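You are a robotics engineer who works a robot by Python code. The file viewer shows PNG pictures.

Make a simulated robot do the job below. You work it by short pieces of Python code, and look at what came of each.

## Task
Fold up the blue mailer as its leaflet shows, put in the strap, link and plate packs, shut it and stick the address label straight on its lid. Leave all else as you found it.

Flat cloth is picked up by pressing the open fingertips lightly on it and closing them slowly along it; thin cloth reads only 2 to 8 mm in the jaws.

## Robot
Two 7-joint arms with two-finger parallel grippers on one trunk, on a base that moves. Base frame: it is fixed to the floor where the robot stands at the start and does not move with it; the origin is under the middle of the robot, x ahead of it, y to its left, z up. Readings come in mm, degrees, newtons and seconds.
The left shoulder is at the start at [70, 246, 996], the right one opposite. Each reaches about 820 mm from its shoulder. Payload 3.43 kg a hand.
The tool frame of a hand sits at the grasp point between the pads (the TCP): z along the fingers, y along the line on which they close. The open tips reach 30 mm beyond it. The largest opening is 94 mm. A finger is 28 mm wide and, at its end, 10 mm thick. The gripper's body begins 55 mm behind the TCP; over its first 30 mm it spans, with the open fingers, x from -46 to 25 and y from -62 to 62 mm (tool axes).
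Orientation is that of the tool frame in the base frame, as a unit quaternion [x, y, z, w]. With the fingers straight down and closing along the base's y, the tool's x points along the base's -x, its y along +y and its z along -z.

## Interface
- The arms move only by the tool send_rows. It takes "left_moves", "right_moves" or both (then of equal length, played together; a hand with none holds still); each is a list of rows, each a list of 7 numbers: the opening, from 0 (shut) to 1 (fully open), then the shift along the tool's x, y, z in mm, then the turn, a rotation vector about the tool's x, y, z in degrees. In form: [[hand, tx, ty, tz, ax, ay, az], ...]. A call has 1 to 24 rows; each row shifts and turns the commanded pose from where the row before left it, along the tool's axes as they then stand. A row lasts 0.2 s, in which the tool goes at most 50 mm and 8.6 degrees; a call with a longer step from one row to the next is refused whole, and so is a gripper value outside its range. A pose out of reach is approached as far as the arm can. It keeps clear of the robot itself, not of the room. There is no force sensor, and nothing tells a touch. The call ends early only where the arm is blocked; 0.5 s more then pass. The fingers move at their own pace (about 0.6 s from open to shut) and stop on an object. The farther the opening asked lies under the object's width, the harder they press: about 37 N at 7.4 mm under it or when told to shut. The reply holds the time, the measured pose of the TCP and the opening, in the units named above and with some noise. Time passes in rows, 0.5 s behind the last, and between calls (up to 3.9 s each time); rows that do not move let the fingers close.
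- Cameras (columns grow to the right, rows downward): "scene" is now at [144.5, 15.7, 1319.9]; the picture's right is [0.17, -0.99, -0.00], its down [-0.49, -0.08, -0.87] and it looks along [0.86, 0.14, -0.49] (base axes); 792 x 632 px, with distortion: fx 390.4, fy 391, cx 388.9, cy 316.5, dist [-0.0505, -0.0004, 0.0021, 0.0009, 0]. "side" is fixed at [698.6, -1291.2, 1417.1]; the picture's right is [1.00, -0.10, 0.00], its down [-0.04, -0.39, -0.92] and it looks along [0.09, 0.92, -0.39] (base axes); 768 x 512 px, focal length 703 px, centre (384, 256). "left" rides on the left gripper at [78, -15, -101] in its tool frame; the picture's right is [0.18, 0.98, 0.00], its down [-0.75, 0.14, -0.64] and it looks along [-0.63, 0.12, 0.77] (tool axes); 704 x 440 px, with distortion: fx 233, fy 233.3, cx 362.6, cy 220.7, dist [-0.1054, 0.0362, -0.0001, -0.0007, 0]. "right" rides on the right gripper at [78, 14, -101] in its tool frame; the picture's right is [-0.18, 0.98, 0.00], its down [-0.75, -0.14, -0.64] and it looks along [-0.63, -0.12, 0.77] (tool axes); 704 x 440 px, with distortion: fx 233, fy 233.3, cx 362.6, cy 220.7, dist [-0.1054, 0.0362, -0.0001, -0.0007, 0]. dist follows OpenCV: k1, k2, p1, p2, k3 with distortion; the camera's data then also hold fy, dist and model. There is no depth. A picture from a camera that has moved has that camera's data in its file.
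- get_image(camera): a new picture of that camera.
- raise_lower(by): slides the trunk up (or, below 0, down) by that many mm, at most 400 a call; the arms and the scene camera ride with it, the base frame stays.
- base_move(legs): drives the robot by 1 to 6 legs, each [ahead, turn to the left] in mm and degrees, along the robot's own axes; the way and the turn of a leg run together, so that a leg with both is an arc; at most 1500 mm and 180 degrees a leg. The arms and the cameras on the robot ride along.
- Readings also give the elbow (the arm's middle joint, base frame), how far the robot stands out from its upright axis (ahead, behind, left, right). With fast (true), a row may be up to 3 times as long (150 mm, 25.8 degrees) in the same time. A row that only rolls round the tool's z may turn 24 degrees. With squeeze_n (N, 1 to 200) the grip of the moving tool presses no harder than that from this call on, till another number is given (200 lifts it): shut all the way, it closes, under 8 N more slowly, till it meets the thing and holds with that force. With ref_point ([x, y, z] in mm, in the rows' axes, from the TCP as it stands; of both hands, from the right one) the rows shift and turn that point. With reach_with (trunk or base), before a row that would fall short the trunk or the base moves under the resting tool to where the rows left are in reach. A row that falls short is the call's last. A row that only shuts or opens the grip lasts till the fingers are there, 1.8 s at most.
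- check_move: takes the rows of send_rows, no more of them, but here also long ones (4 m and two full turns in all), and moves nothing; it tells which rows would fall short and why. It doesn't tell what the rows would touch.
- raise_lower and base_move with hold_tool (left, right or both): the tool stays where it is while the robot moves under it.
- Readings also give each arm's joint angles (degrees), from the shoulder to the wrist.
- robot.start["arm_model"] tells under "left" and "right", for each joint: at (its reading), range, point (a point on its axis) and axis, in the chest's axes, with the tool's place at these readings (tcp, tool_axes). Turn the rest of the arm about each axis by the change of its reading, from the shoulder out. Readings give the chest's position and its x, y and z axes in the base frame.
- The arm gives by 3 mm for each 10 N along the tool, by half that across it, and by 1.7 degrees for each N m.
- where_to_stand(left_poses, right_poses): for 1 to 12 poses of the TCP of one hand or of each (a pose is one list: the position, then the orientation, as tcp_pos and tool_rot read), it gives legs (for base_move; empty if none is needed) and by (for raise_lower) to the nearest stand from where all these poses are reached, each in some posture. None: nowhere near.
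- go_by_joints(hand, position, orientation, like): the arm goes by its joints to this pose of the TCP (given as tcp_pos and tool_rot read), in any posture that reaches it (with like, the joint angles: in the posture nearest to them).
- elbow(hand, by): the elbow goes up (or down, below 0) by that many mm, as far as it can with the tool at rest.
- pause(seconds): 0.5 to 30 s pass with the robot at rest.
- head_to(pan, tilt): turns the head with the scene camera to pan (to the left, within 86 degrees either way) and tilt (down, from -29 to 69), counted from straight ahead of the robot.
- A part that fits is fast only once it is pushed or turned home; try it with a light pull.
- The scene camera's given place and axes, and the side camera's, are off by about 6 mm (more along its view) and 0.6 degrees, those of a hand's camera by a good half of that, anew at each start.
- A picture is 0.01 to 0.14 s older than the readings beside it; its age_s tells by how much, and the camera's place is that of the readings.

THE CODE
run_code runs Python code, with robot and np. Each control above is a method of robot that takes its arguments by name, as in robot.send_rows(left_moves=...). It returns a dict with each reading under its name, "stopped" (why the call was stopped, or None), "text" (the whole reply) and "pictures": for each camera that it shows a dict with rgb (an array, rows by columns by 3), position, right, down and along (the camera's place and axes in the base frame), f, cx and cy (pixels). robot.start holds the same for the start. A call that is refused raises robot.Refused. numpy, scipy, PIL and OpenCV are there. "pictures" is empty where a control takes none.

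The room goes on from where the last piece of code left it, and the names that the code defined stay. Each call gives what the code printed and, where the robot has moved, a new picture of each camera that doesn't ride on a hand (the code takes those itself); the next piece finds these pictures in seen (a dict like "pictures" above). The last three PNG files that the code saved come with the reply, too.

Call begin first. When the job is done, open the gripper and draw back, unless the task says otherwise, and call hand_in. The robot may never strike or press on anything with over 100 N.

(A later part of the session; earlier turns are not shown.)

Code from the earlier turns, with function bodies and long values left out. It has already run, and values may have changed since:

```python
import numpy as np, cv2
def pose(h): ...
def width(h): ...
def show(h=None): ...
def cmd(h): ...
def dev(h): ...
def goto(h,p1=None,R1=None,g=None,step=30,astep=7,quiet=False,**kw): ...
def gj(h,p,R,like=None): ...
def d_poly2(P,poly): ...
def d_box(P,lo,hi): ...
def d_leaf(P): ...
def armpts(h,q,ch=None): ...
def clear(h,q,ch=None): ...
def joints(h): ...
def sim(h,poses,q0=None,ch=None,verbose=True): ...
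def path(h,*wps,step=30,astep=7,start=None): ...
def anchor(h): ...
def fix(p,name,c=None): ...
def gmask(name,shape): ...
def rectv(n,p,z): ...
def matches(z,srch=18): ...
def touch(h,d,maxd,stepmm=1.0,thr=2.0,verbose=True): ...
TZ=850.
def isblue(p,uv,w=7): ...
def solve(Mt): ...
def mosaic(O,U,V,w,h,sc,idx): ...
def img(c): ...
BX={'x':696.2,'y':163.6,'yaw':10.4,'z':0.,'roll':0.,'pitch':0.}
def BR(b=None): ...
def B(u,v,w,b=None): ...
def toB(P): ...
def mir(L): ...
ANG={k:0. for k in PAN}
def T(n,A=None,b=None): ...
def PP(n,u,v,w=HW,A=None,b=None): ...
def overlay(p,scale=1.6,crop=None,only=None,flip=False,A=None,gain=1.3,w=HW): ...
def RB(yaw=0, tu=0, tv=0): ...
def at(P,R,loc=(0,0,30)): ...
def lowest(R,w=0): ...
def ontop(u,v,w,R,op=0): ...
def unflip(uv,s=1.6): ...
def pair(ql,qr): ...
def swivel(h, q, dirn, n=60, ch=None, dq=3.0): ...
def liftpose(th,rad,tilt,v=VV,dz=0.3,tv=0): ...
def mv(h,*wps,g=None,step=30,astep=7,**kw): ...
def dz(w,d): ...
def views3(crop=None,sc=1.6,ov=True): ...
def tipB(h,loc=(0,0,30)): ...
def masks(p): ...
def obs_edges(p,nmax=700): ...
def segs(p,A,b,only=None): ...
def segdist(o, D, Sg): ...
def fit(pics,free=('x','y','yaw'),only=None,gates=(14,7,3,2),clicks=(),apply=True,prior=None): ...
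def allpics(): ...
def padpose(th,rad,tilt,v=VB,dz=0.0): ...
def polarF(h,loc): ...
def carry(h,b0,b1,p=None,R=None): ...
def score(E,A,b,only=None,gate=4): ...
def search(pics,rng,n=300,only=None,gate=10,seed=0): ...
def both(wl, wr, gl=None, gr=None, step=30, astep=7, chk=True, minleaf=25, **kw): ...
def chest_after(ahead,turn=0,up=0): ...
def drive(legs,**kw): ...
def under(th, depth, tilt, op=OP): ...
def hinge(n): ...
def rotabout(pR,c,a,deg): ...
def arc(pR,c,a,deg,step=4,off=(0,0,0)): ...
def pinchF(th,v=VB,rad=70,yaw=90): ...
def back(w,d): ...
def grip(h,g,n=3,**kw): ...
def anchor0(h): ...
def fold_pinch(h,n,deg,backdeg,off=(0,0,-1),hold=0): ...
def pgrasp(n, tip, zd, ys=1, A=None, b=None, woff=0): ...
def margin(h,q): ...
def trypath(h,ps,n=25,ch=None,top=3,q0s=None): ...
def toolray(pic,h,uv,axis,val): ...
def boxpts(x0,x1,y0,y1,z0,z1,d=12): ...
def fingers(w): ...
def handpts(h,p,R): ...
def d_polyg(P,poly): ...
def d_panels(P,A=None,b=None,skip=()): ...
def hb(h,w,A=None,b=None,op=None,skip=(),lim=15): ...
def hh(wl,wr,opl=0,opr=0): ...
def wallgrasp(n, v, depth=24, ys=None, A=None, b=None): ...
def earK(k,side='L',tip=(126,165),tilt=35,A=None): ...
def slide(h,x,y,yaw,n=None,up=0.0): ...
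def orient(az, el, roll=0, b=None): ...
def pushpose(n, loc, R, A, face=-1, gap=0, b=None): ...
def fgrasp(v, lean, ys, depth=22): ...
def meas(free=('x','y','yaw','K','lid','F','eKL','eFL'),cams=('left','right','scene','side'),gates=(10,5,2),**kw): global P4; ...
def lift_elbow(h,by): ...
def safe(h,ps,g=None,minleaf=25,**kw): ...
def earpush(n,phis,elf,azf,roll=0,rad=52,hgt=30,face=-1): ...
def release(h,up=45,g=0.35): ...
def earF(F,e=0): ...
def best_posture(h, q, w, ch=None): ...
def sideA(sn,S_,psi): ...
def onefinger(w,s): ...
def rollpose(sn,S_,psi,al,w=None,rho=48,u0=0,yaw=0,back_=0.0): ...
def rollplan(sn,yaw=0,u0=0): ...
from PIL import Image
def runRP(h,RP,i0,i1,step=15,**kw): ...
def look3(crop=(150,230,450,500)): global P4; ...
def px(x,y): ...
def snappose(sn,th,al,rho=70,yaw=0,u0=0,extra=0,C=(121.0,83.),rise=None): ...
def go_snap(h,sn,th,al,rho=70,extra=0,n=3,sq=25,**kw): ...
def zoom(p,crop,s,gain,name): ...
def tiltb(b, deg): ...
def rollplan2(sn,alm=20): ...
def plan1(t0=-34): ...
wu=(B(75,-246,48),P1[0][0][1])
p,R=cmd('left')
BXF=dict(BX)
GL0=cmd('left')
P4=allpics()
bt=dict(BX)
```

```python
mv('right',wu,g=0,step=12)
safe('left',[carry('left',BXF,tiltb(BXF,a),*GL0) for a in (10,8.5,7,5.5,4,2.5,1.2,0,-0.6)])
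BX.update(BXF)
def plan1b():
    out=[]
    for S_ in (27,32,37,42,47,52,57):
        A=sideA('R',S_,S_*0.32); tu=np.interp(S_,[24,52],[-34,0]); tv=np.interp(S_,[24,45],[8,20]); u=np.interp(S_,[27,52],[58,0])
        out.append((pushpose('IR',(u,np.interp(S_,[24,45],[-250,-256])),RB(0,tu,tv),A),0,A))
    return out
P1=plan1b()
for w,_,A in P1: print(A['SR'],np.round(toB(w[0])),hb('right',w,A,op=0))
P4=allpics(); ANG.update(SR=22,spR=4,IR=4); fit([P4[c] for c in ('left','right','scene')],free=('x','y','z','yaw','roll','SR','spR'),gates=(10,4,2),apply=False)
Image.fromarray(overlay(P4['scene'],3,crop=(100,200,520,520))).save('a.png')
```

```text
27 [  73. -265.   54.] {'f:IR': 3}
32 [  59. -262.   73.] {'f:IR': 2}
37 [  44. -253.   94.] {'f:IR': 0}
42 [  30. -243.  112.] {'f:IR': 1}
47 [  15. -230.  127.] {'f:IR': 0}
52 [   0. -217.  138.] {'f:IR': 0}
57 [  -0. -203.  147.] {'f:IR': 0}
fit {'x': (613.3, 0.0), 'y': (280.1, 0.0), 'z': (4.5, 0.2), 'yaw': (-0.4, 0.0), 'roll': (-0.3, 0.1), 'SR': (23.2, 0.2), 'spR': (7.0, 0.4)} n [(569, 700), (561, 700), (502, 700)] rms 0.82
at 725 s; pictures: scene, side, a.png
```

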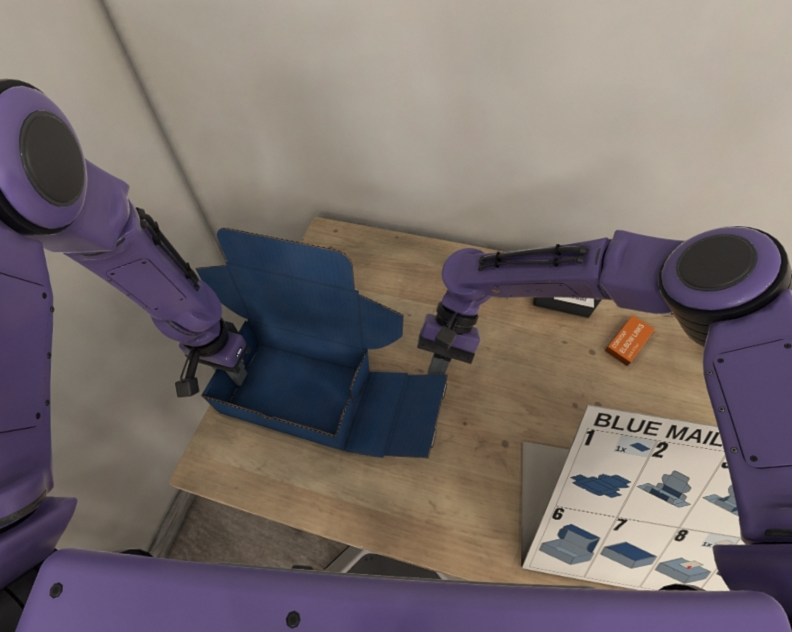

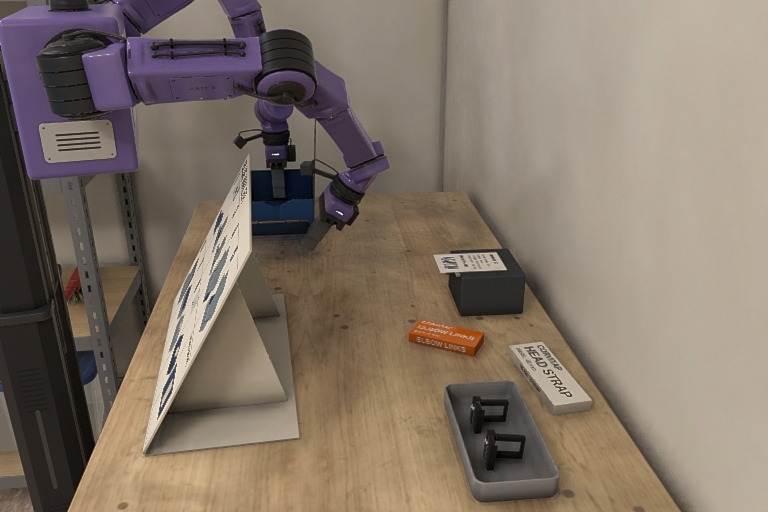

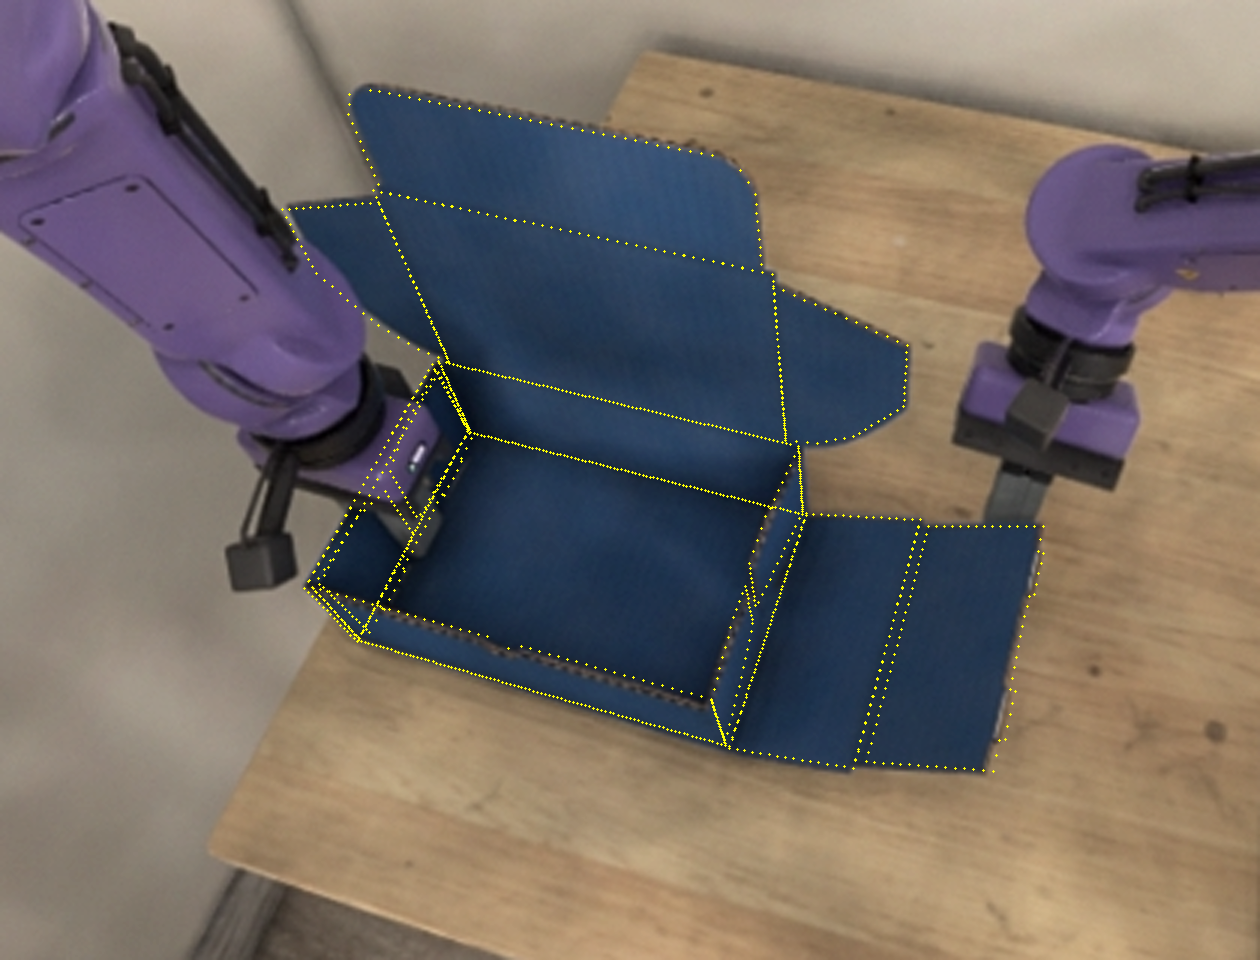

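```python
BX.update(x=615,yaw=0.0)
P1=plan1b(); P1[0]=((P1[0][0][0]+BR()@[0,6,2.],P1[0][0][1]),0,P1[0][2])
runRP('right',P1,0,7,step=10); show()
P4=allpics(); fit([P4[c] for c in ('left','right','scene')],free=('x','y','yaw','SR','spR'),gates=(10,4,2))
Image.fromarray(overlay(P4['scene'],3,crop=(100,200,520,520))).save('a.png')
Image.fromarray(overlay(P4['right'],1.8,flip=True)).save('b.png')
```

```text
dev [-0.4  0.4  1.6] w 0.4
left [608.  397.5 894.8] z [-0.0, 0.0, -1.0] y [0.0, 1.0, 0.0] w 12.8 J [126, 4, -9, 111, 22, -19, -33] elb [505.7, 326.2, 1400.4]
right [614.6  79.9 998.1] z [-0.0, 0.34, -0.94] y [0.0, 0.94, 0.34] w 0.4 J [138, 2, 36, 122, -37, -15, 79] elb [575.5, -176.0, 1449.1]
t 729.9 chest [248.5, -0.8, 1250.6] base [250.7, -1.6, 12.0]
fit {'x': (614.5, 0.0), 'y': (281.8, 0.0), 'yaw': (-0.2, 0.0), 'SR': (55.9, 0.2), 'spR': (11.4, 0.3)} n [(692, 700), (433, 700), (452, 700)] rms 0.73
at 730 s; pictures: scene, side, a.png, b.png
```

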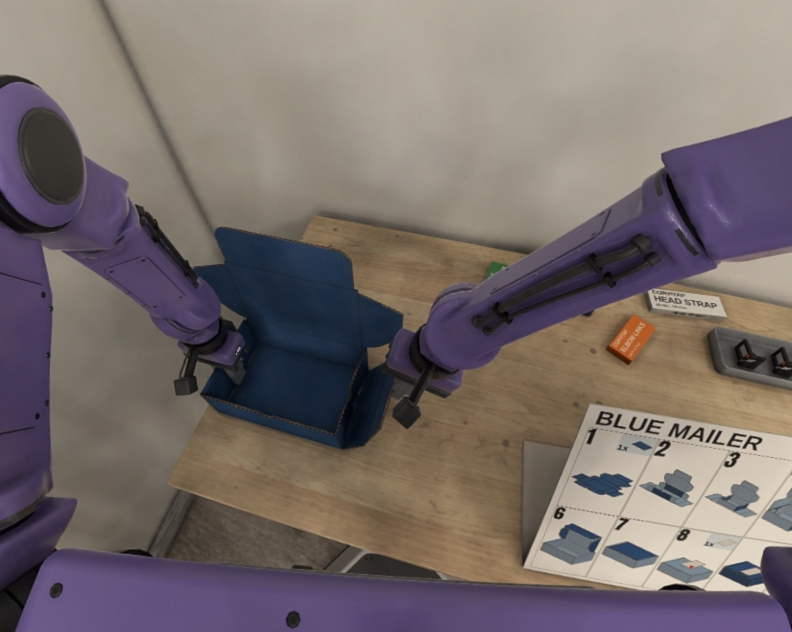

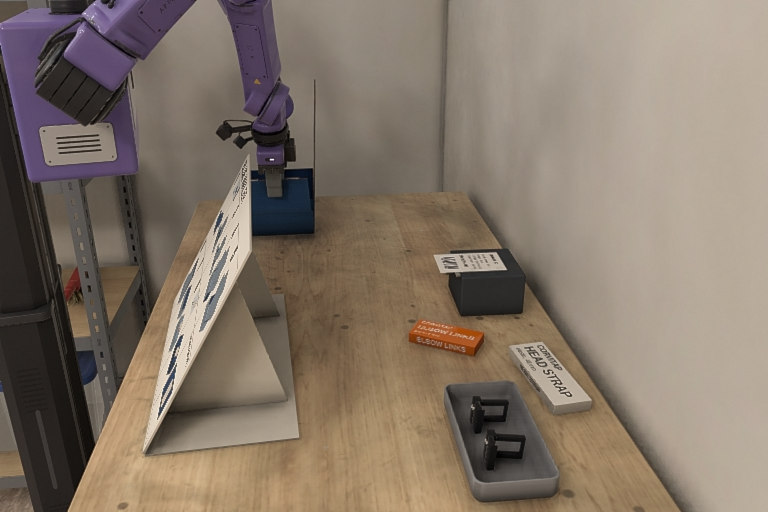

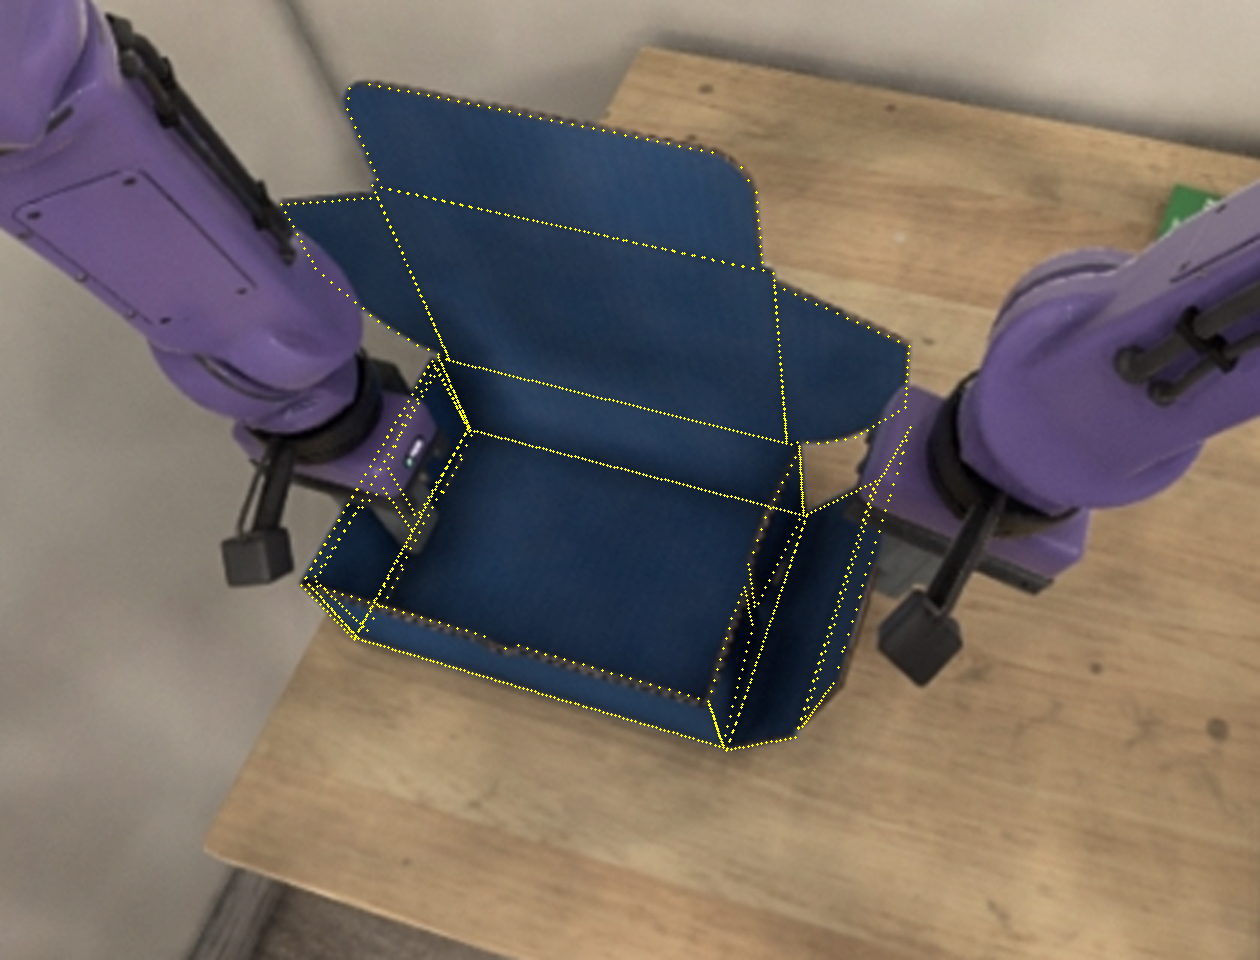

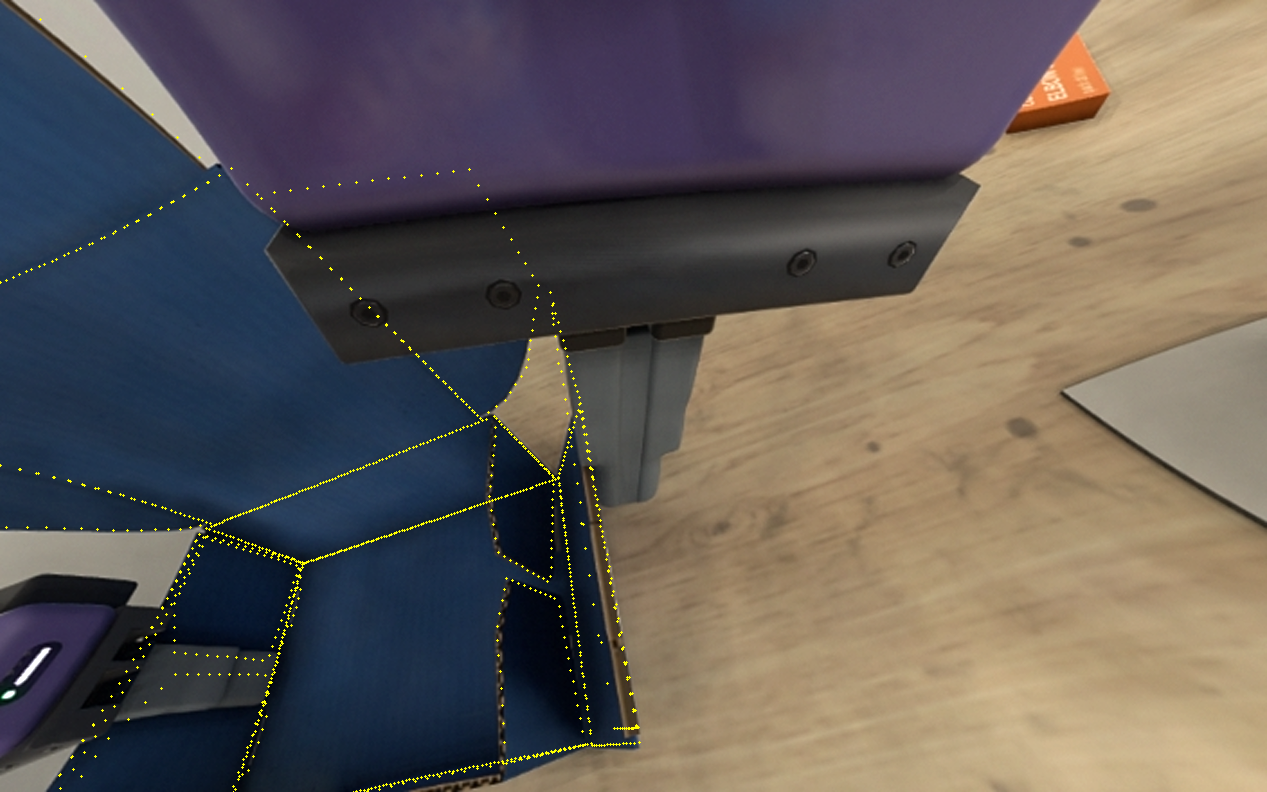

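```python
R2=rollplan2('R')
for i,(w,op,A) in enumerate(R2): print(i,A['SR'],A['IR']*2,round(op,1),np.round(toB(w[0]),1),hb('right',w,A),hh(cmd('left'),w))
runRP('right',R2,1,12,step=12); show()
def lookR(crop=(150,200,470,480)):
    global P4
    P4=allpics()
    Image.fromarray(overlay(P4['scene'],3.5,crop=crop)).save('a.png')
    Image.fromarray(overlay(P4['right'],1.8,flip=True)).save('b.png')
    Image.fromarray(overlay(P4['left'],1.8,flip=True)).save('c.png')
lookR()
```

```text
0 56 17.92 56 [  -0.  -231.8  134.6] {} 275
1 62 19.84 56 [  -0.  -214.4  142.3] {} 260
2 68 21.76 56 [  -0.  -199.3  147.4] {} 245
3 76 24.32 56 [  -0.  -178.2  151.3] {} 224
4 83 26.560000000000002 56 [  -0.  -159.5  151.8] {} 205
5 90 28.8 56 [  -0.  -140.8  149.5] {} 187
6 90 38.0 56 [   0.  -133.4  144.1] {} 178
7 90 47.0 56 [  -0.  -126.8  137.3] {} 171
8 90 56.0 56 [   0.  -121.2  129.3] {} 165
9 90 64.0 56 [  -0.  -117.3  121.6] {} 160
10 90 72.0 56.8 [  -0.  -110.   117.2] {} 153
11 90 81.0 59.4 [   0.  -108.8  109. ] {} 152
12 90 90.0 60.8 [  -0.  -108.3  100.9] {} 152
13 90 99.0 58.8 [  -0.  -106.3   96.2] {} 150
14 90 108.0 55.9 [   0.  -105.    91.6] {} 144
15 90 117.0 52.2 [   0.  -104.1   87.1] {} 139
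16 90 126.0 47.8 [   0.  -103.8   82.8] {} 134
17 90 135.0 42.8 [   0.  -104.    78.7] {} 129
18 90 144.0 37.1 [  -0.  -104.6   75. ] {} 124
dev [ 0.6 -0.4  1.8] w 60.1
left [607.  398.3 894.6] z [-0.01, 0.01, -1.0] y [-0.0, 1.0, 0.01] w 12.7 J [126, 3, -9, 110, 22, -19, -32] elb [508.5, 326.6, 1396.7]
right [614.8 172.6 960.8] z [-0.0, 0.45, -0.89] y [-0.0, 0.89, 0.45] w 60.1 J [127, -11, 38, 108, -39, -6, 82] elb [585.4, -109.2, 1401.7]
t 733.6 chest [249.7, -1.8, 1250.8] base [250.7, -1.6, 12.0]
at 734 s; pictures: scene, side, a.png, b.png, c.png
```

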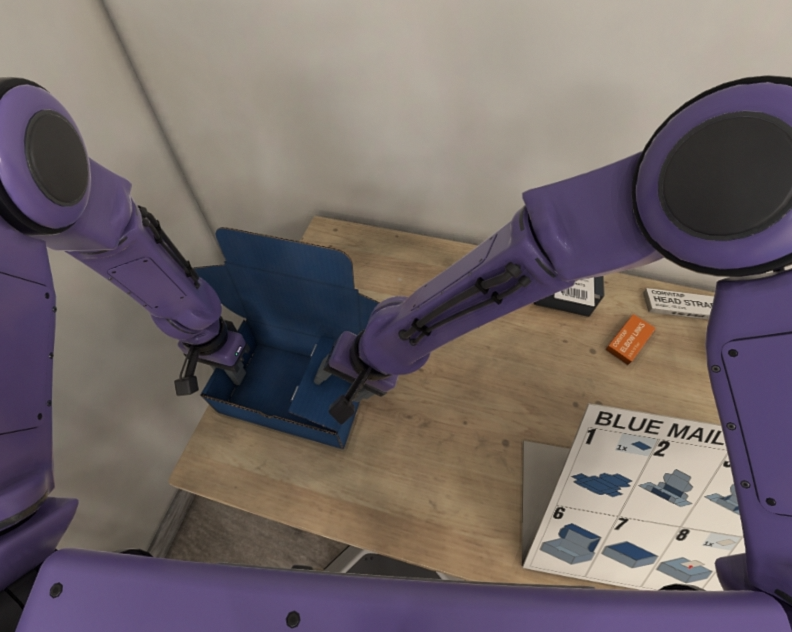

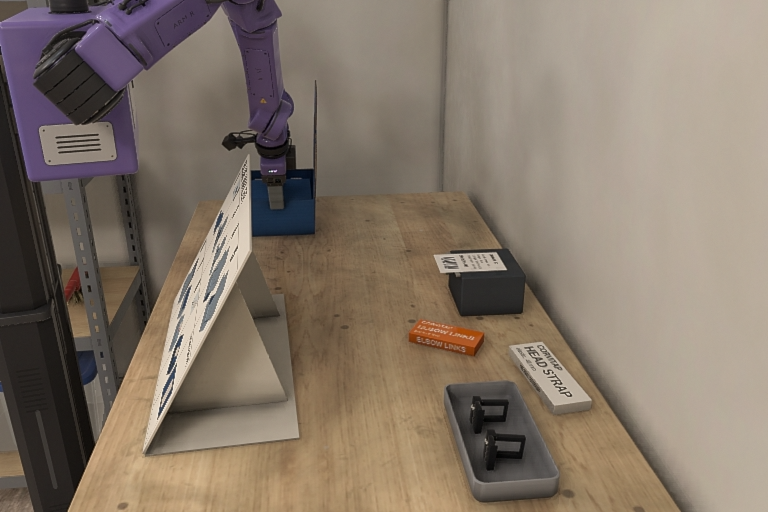

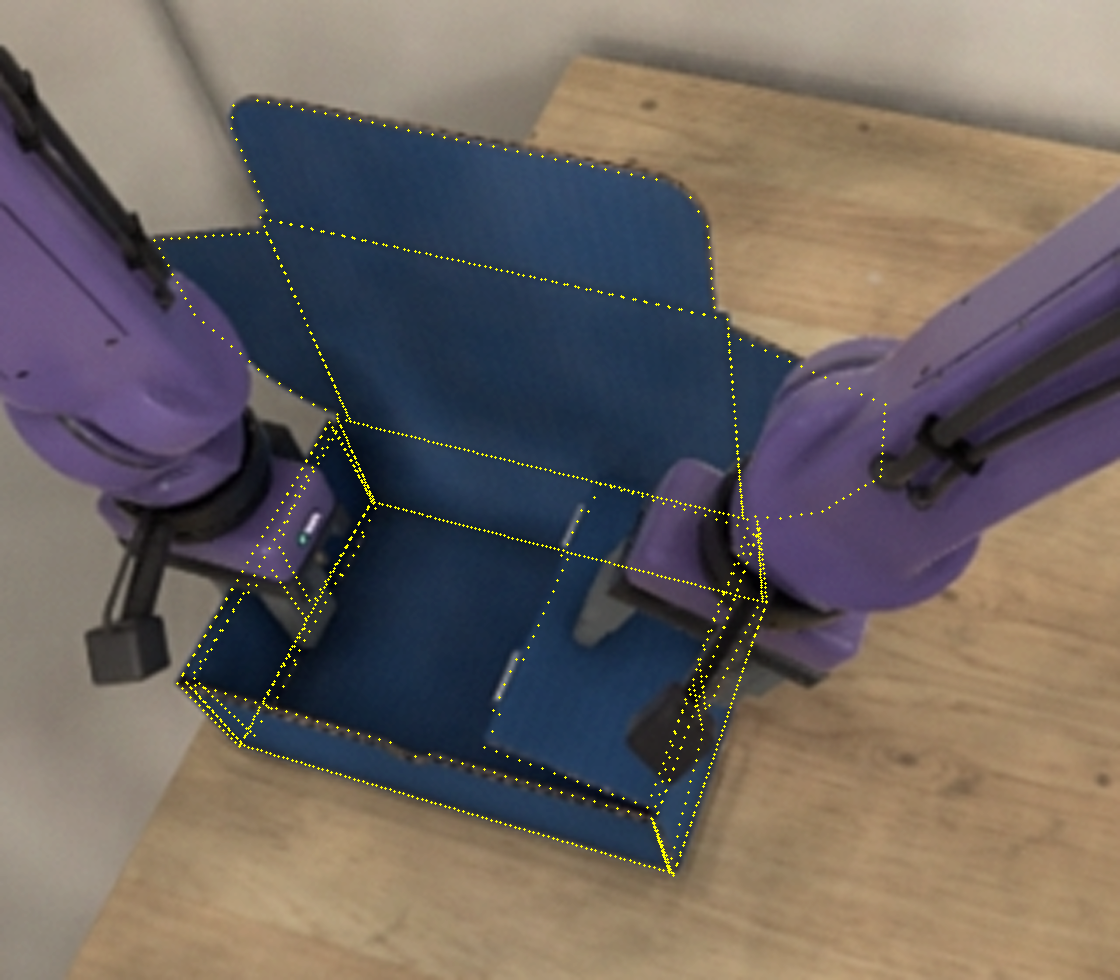

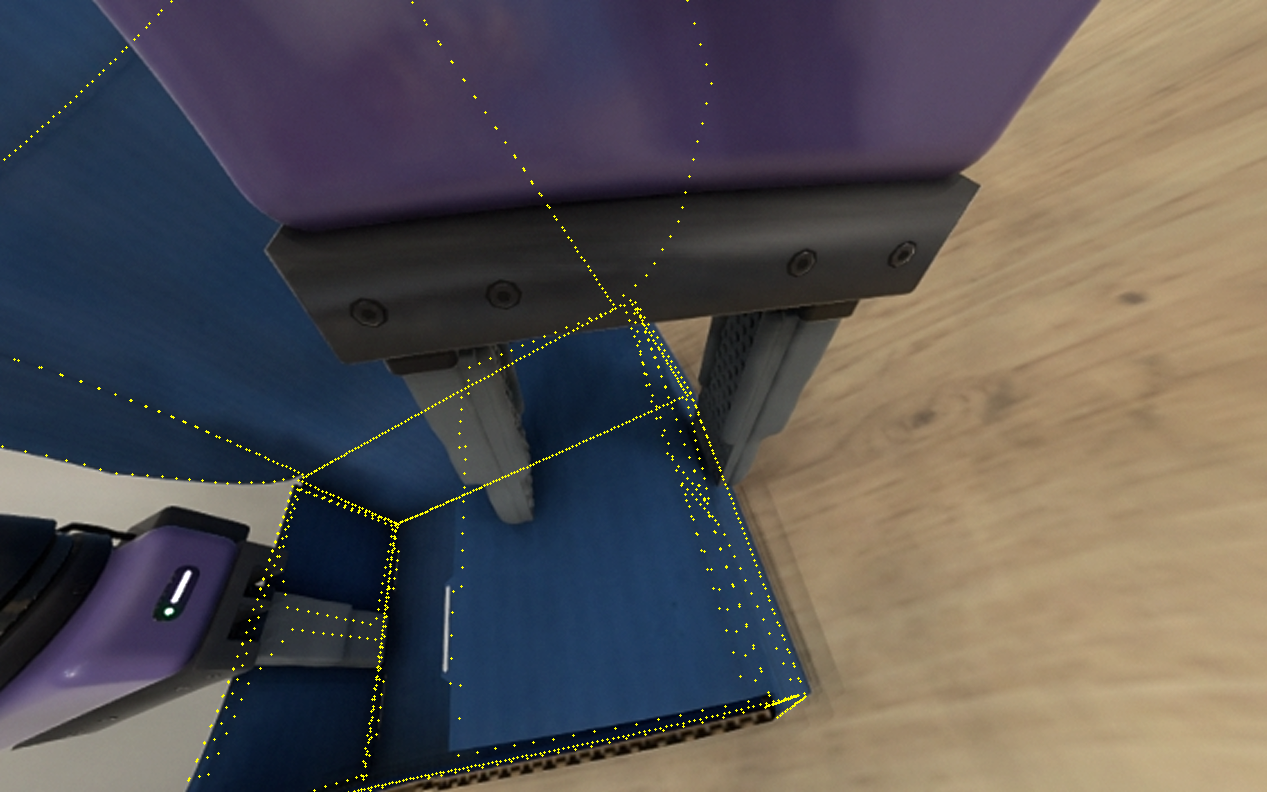

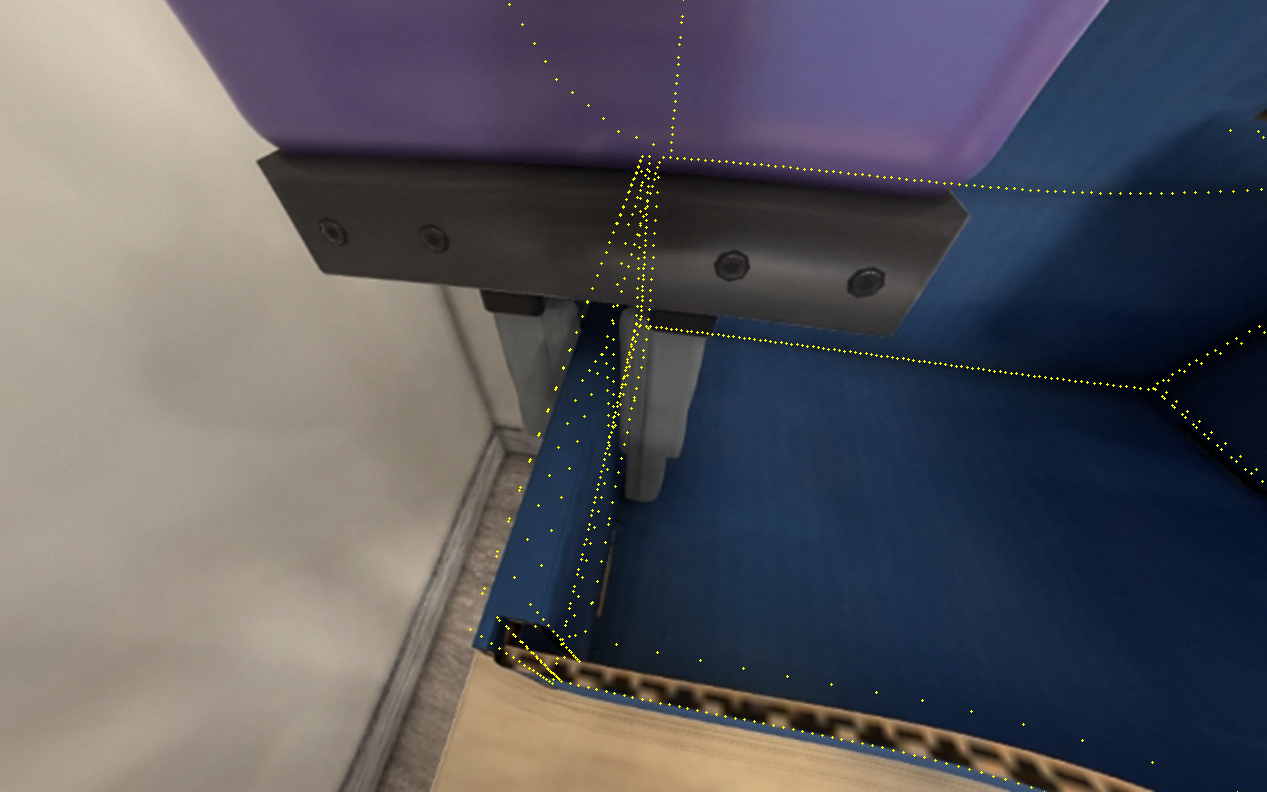

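```python
runRP('right',R2,12,15,step=8,squeeze_n=25)
runRP('right',R2,15,19,step=8,squeeze_n=25)
go_snap('right','R',30,0,52,extra=1); go_snap('right','R',25,-3,60,extra=1); go_snap('right','R',20,-7,70,extra=1)
ANG.update(spR=85,IR=75); show(); lookR()
```

```text
dev [ 0.3 -0.8  0.2] w 56.4
dev [-0.2 -1.4  2.3] w 37.2
30 0 want 38.3 got 39.4 dev [-0.4 -1.9  1.3] devR [-0.4  1.9  0.3]
25 -3 want 40.5 got 41.9 dev [ 1.  -0.1  2.2] devR [-0.4  1.8  0.3]
20 -7 want 44.2 got 44.4 dev [ 0.9 -0.9  0.2] devR [-0.5  1.9  0.3]
left [607.5 398.8 894.7] z [-0.0, 0.01, -1.0] y [-0.0, 1.0, 0.01] w 12.7 J [126, 4, -9, 110, 22, -19, -32] elb [507.1, 328.0, 1396.1]
right [615.1 175.7 898.4] z [-0.0, -0.12, -0.99] y [-0.0, 0.99, -0.12] w 44.4 J [103, -18, 48, 79, -45, -66, 112] elb [610.4, -66.7, 1292.1]
t 741.2 chest [250.1, -2.8, 1254.3] base [250.7, -1.6, 12.0]
at 741 s; pictures: scene, side, a.png, b.png, c.png
```

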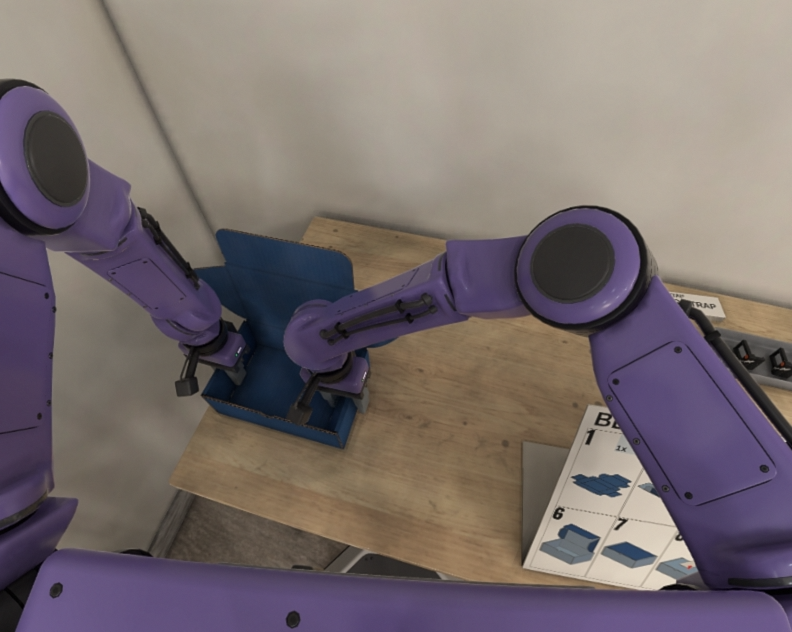

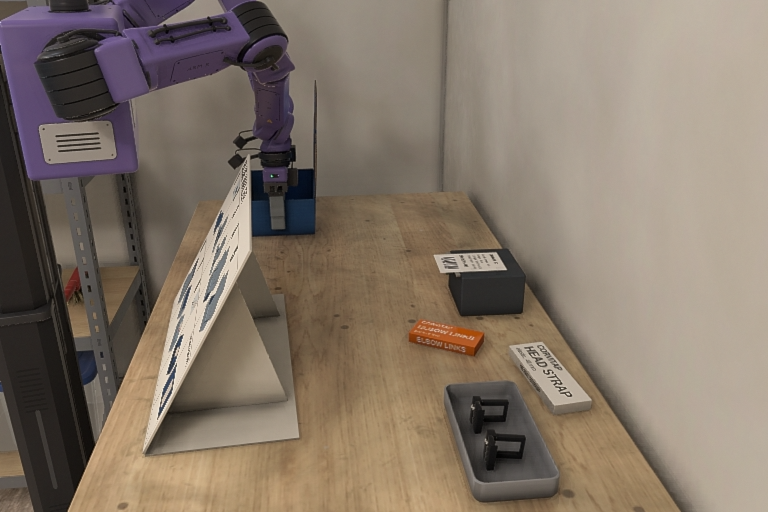

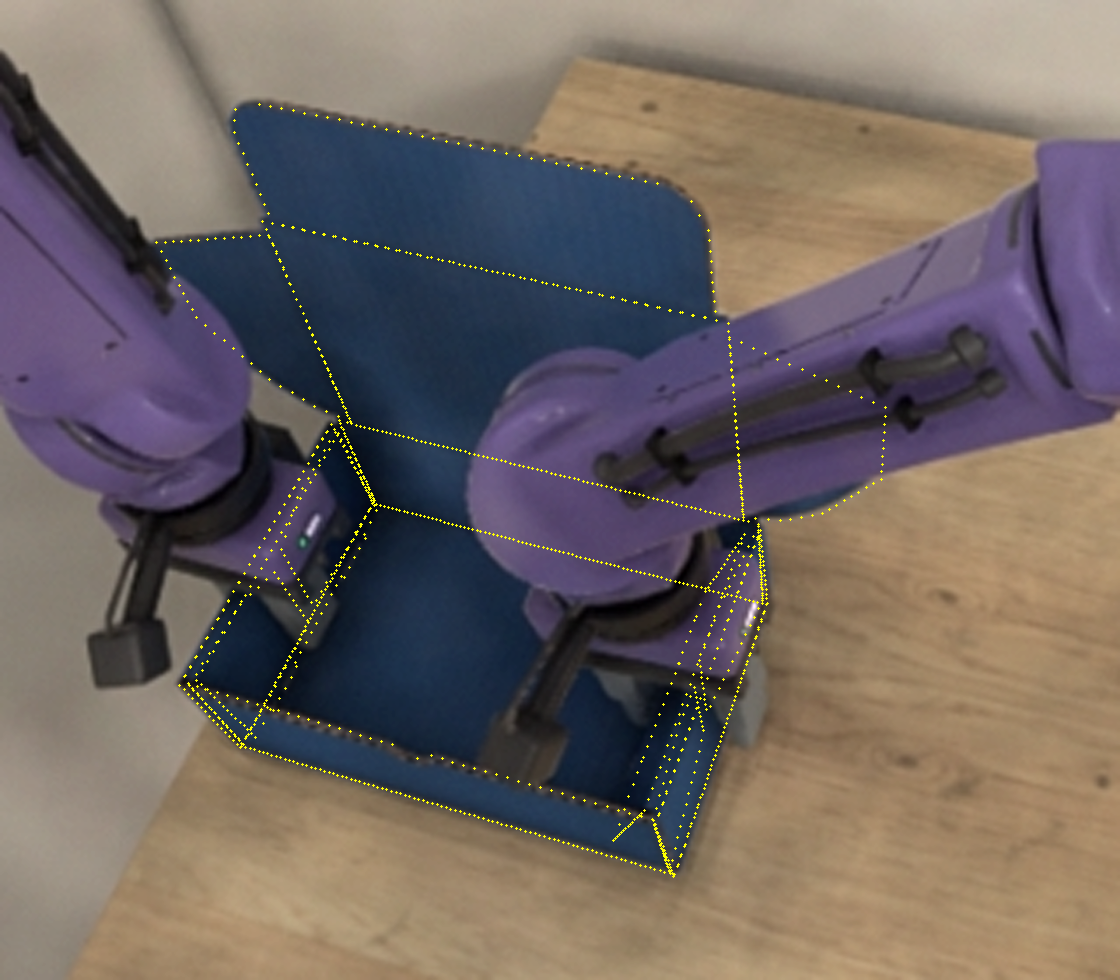

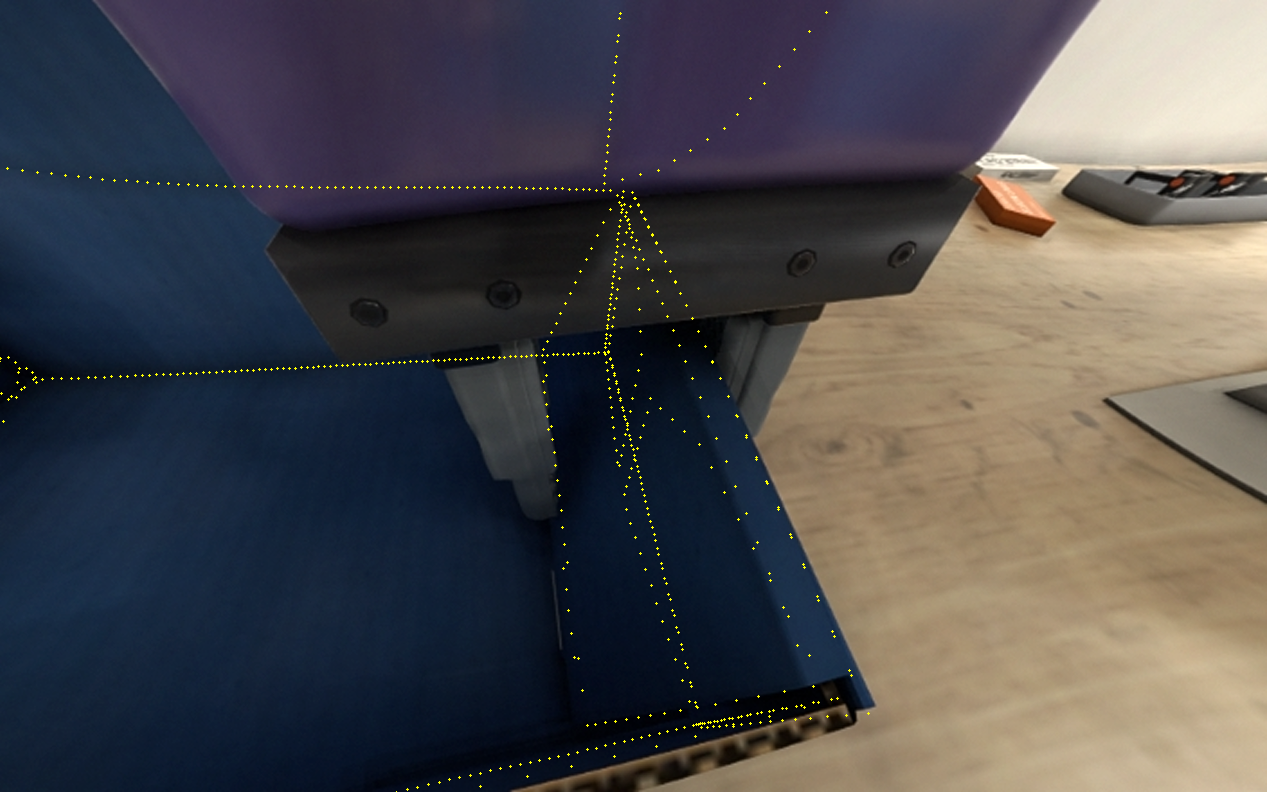

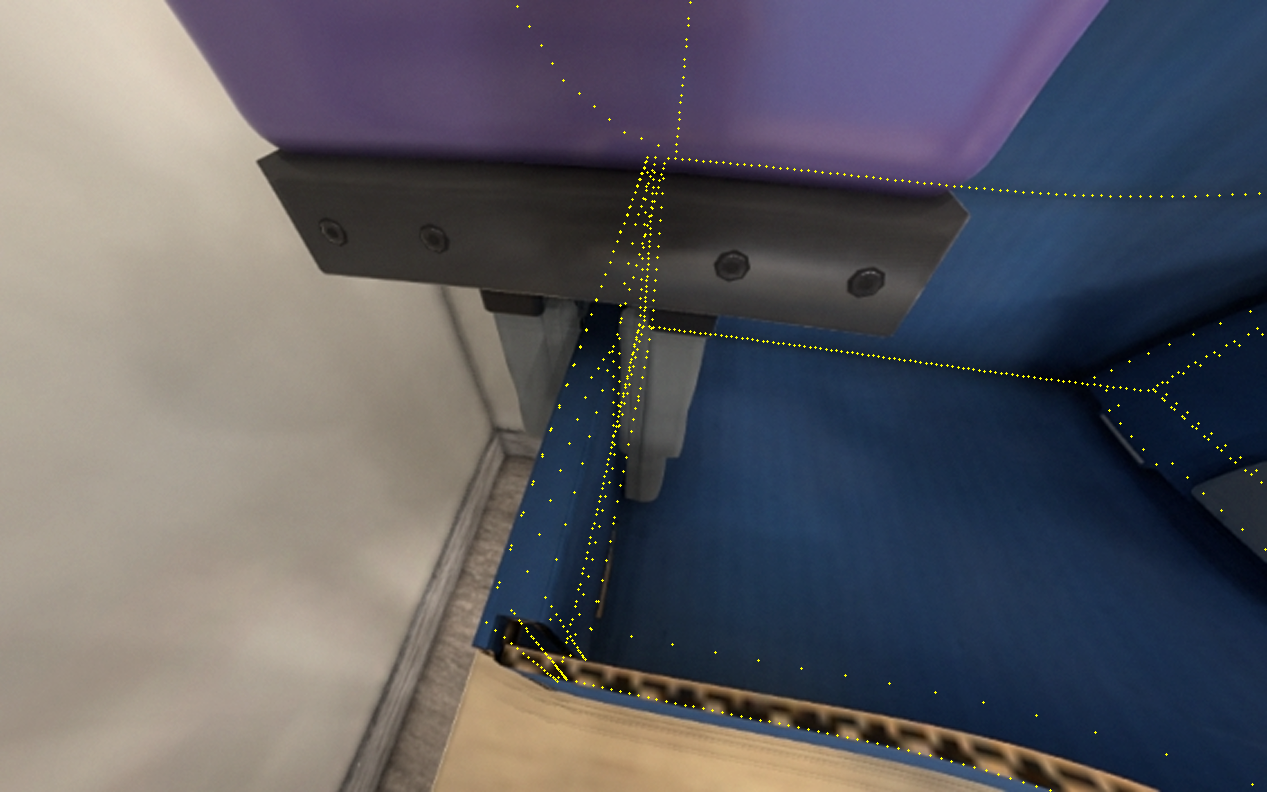

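```python
go_snap('right','R',19,-10,70,extra=0,n=3,sq=35)
for th,al,ex in [(16.4,-9.6,-2),(14,-8.6,-3),(11.5,-8,-3),(9,-7.6,-3),(6,-7.5,-3),(3,-7.5,-3),(1,-7.5,-4),(-1,-7.5,-5),(-2.5,-7.5,-6)]:
    go_snap('right','R',th,al,70,extra=ex,n=2,sq=35); print('   tilt',round(np.degrees(np.arcsin((BR().T@pose('right')[1])[1,2])),1),clear('right',joints('right'))['leaf'])
    if width('right')>snappose('R',th,al)[1]+3.5: print('lagging'); break
ANG.update(spR=90,IR=90); lookR(); zoom(P4['right'],(240,10,400,190),6,3.5,'c')
```

```text
19 -10 want 46.3 got 46.1 dev [ 0.3 -0.6  0. ] devR [-0.2  1.9  0.3]
16.4 -9.6 want 43.1 got 42.2 dev [-0.1  1.1  2.3] devR [-0.4  2.6  0.3]
   tilt -9.4 90
14 -8.6 want 39.2 got 37.8 dev [-0.5  0.   2.8] devR [-0.5  2.4  0.3]
   tilt -7.8 91
11.5 -8 want 35.5 got 35.9 dev [-0.7  1.3  4.2] devR [-0.5  2.   0.3]
   tilt -7.1 92
9 -7.6 want 32.1 got 32.0 dev [-0.3  1.   4.4] devR [-0.6  2.   0.3]
   tilt -6.2 93
6 -7.5 want 28.4 got 29.1 dev [-0.3  0.8  4.4] devR [-0.7  2.   0.3]
   tilt -5.6 91
3 -7.5 want 24.7 got 25.3 dev [0.4 2.5 5.7] devR [-0.6  1.5 -0.2]
   tilt -4.8 92
1 -7.5 want 22.3 got 21.6 dev [-0.1  1.5  5.3] devR [-0.6  1.8 -0.2]
   tilt -6.2 92
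-1 -7.5 want 19.9 got 17.5 dev [0.1 0.3 5.4] devR [-0.5  2.  -0.2]
   tilt -6.0 92
-2.5 -7.5 want 18.1 got 16.1 dev [1.  0.3 4.1] devR [-0.   3.2 -0.5]
   tilt -5.7 93
at 750 s; pictures: scene, side, a.png, b.png, c.png
```

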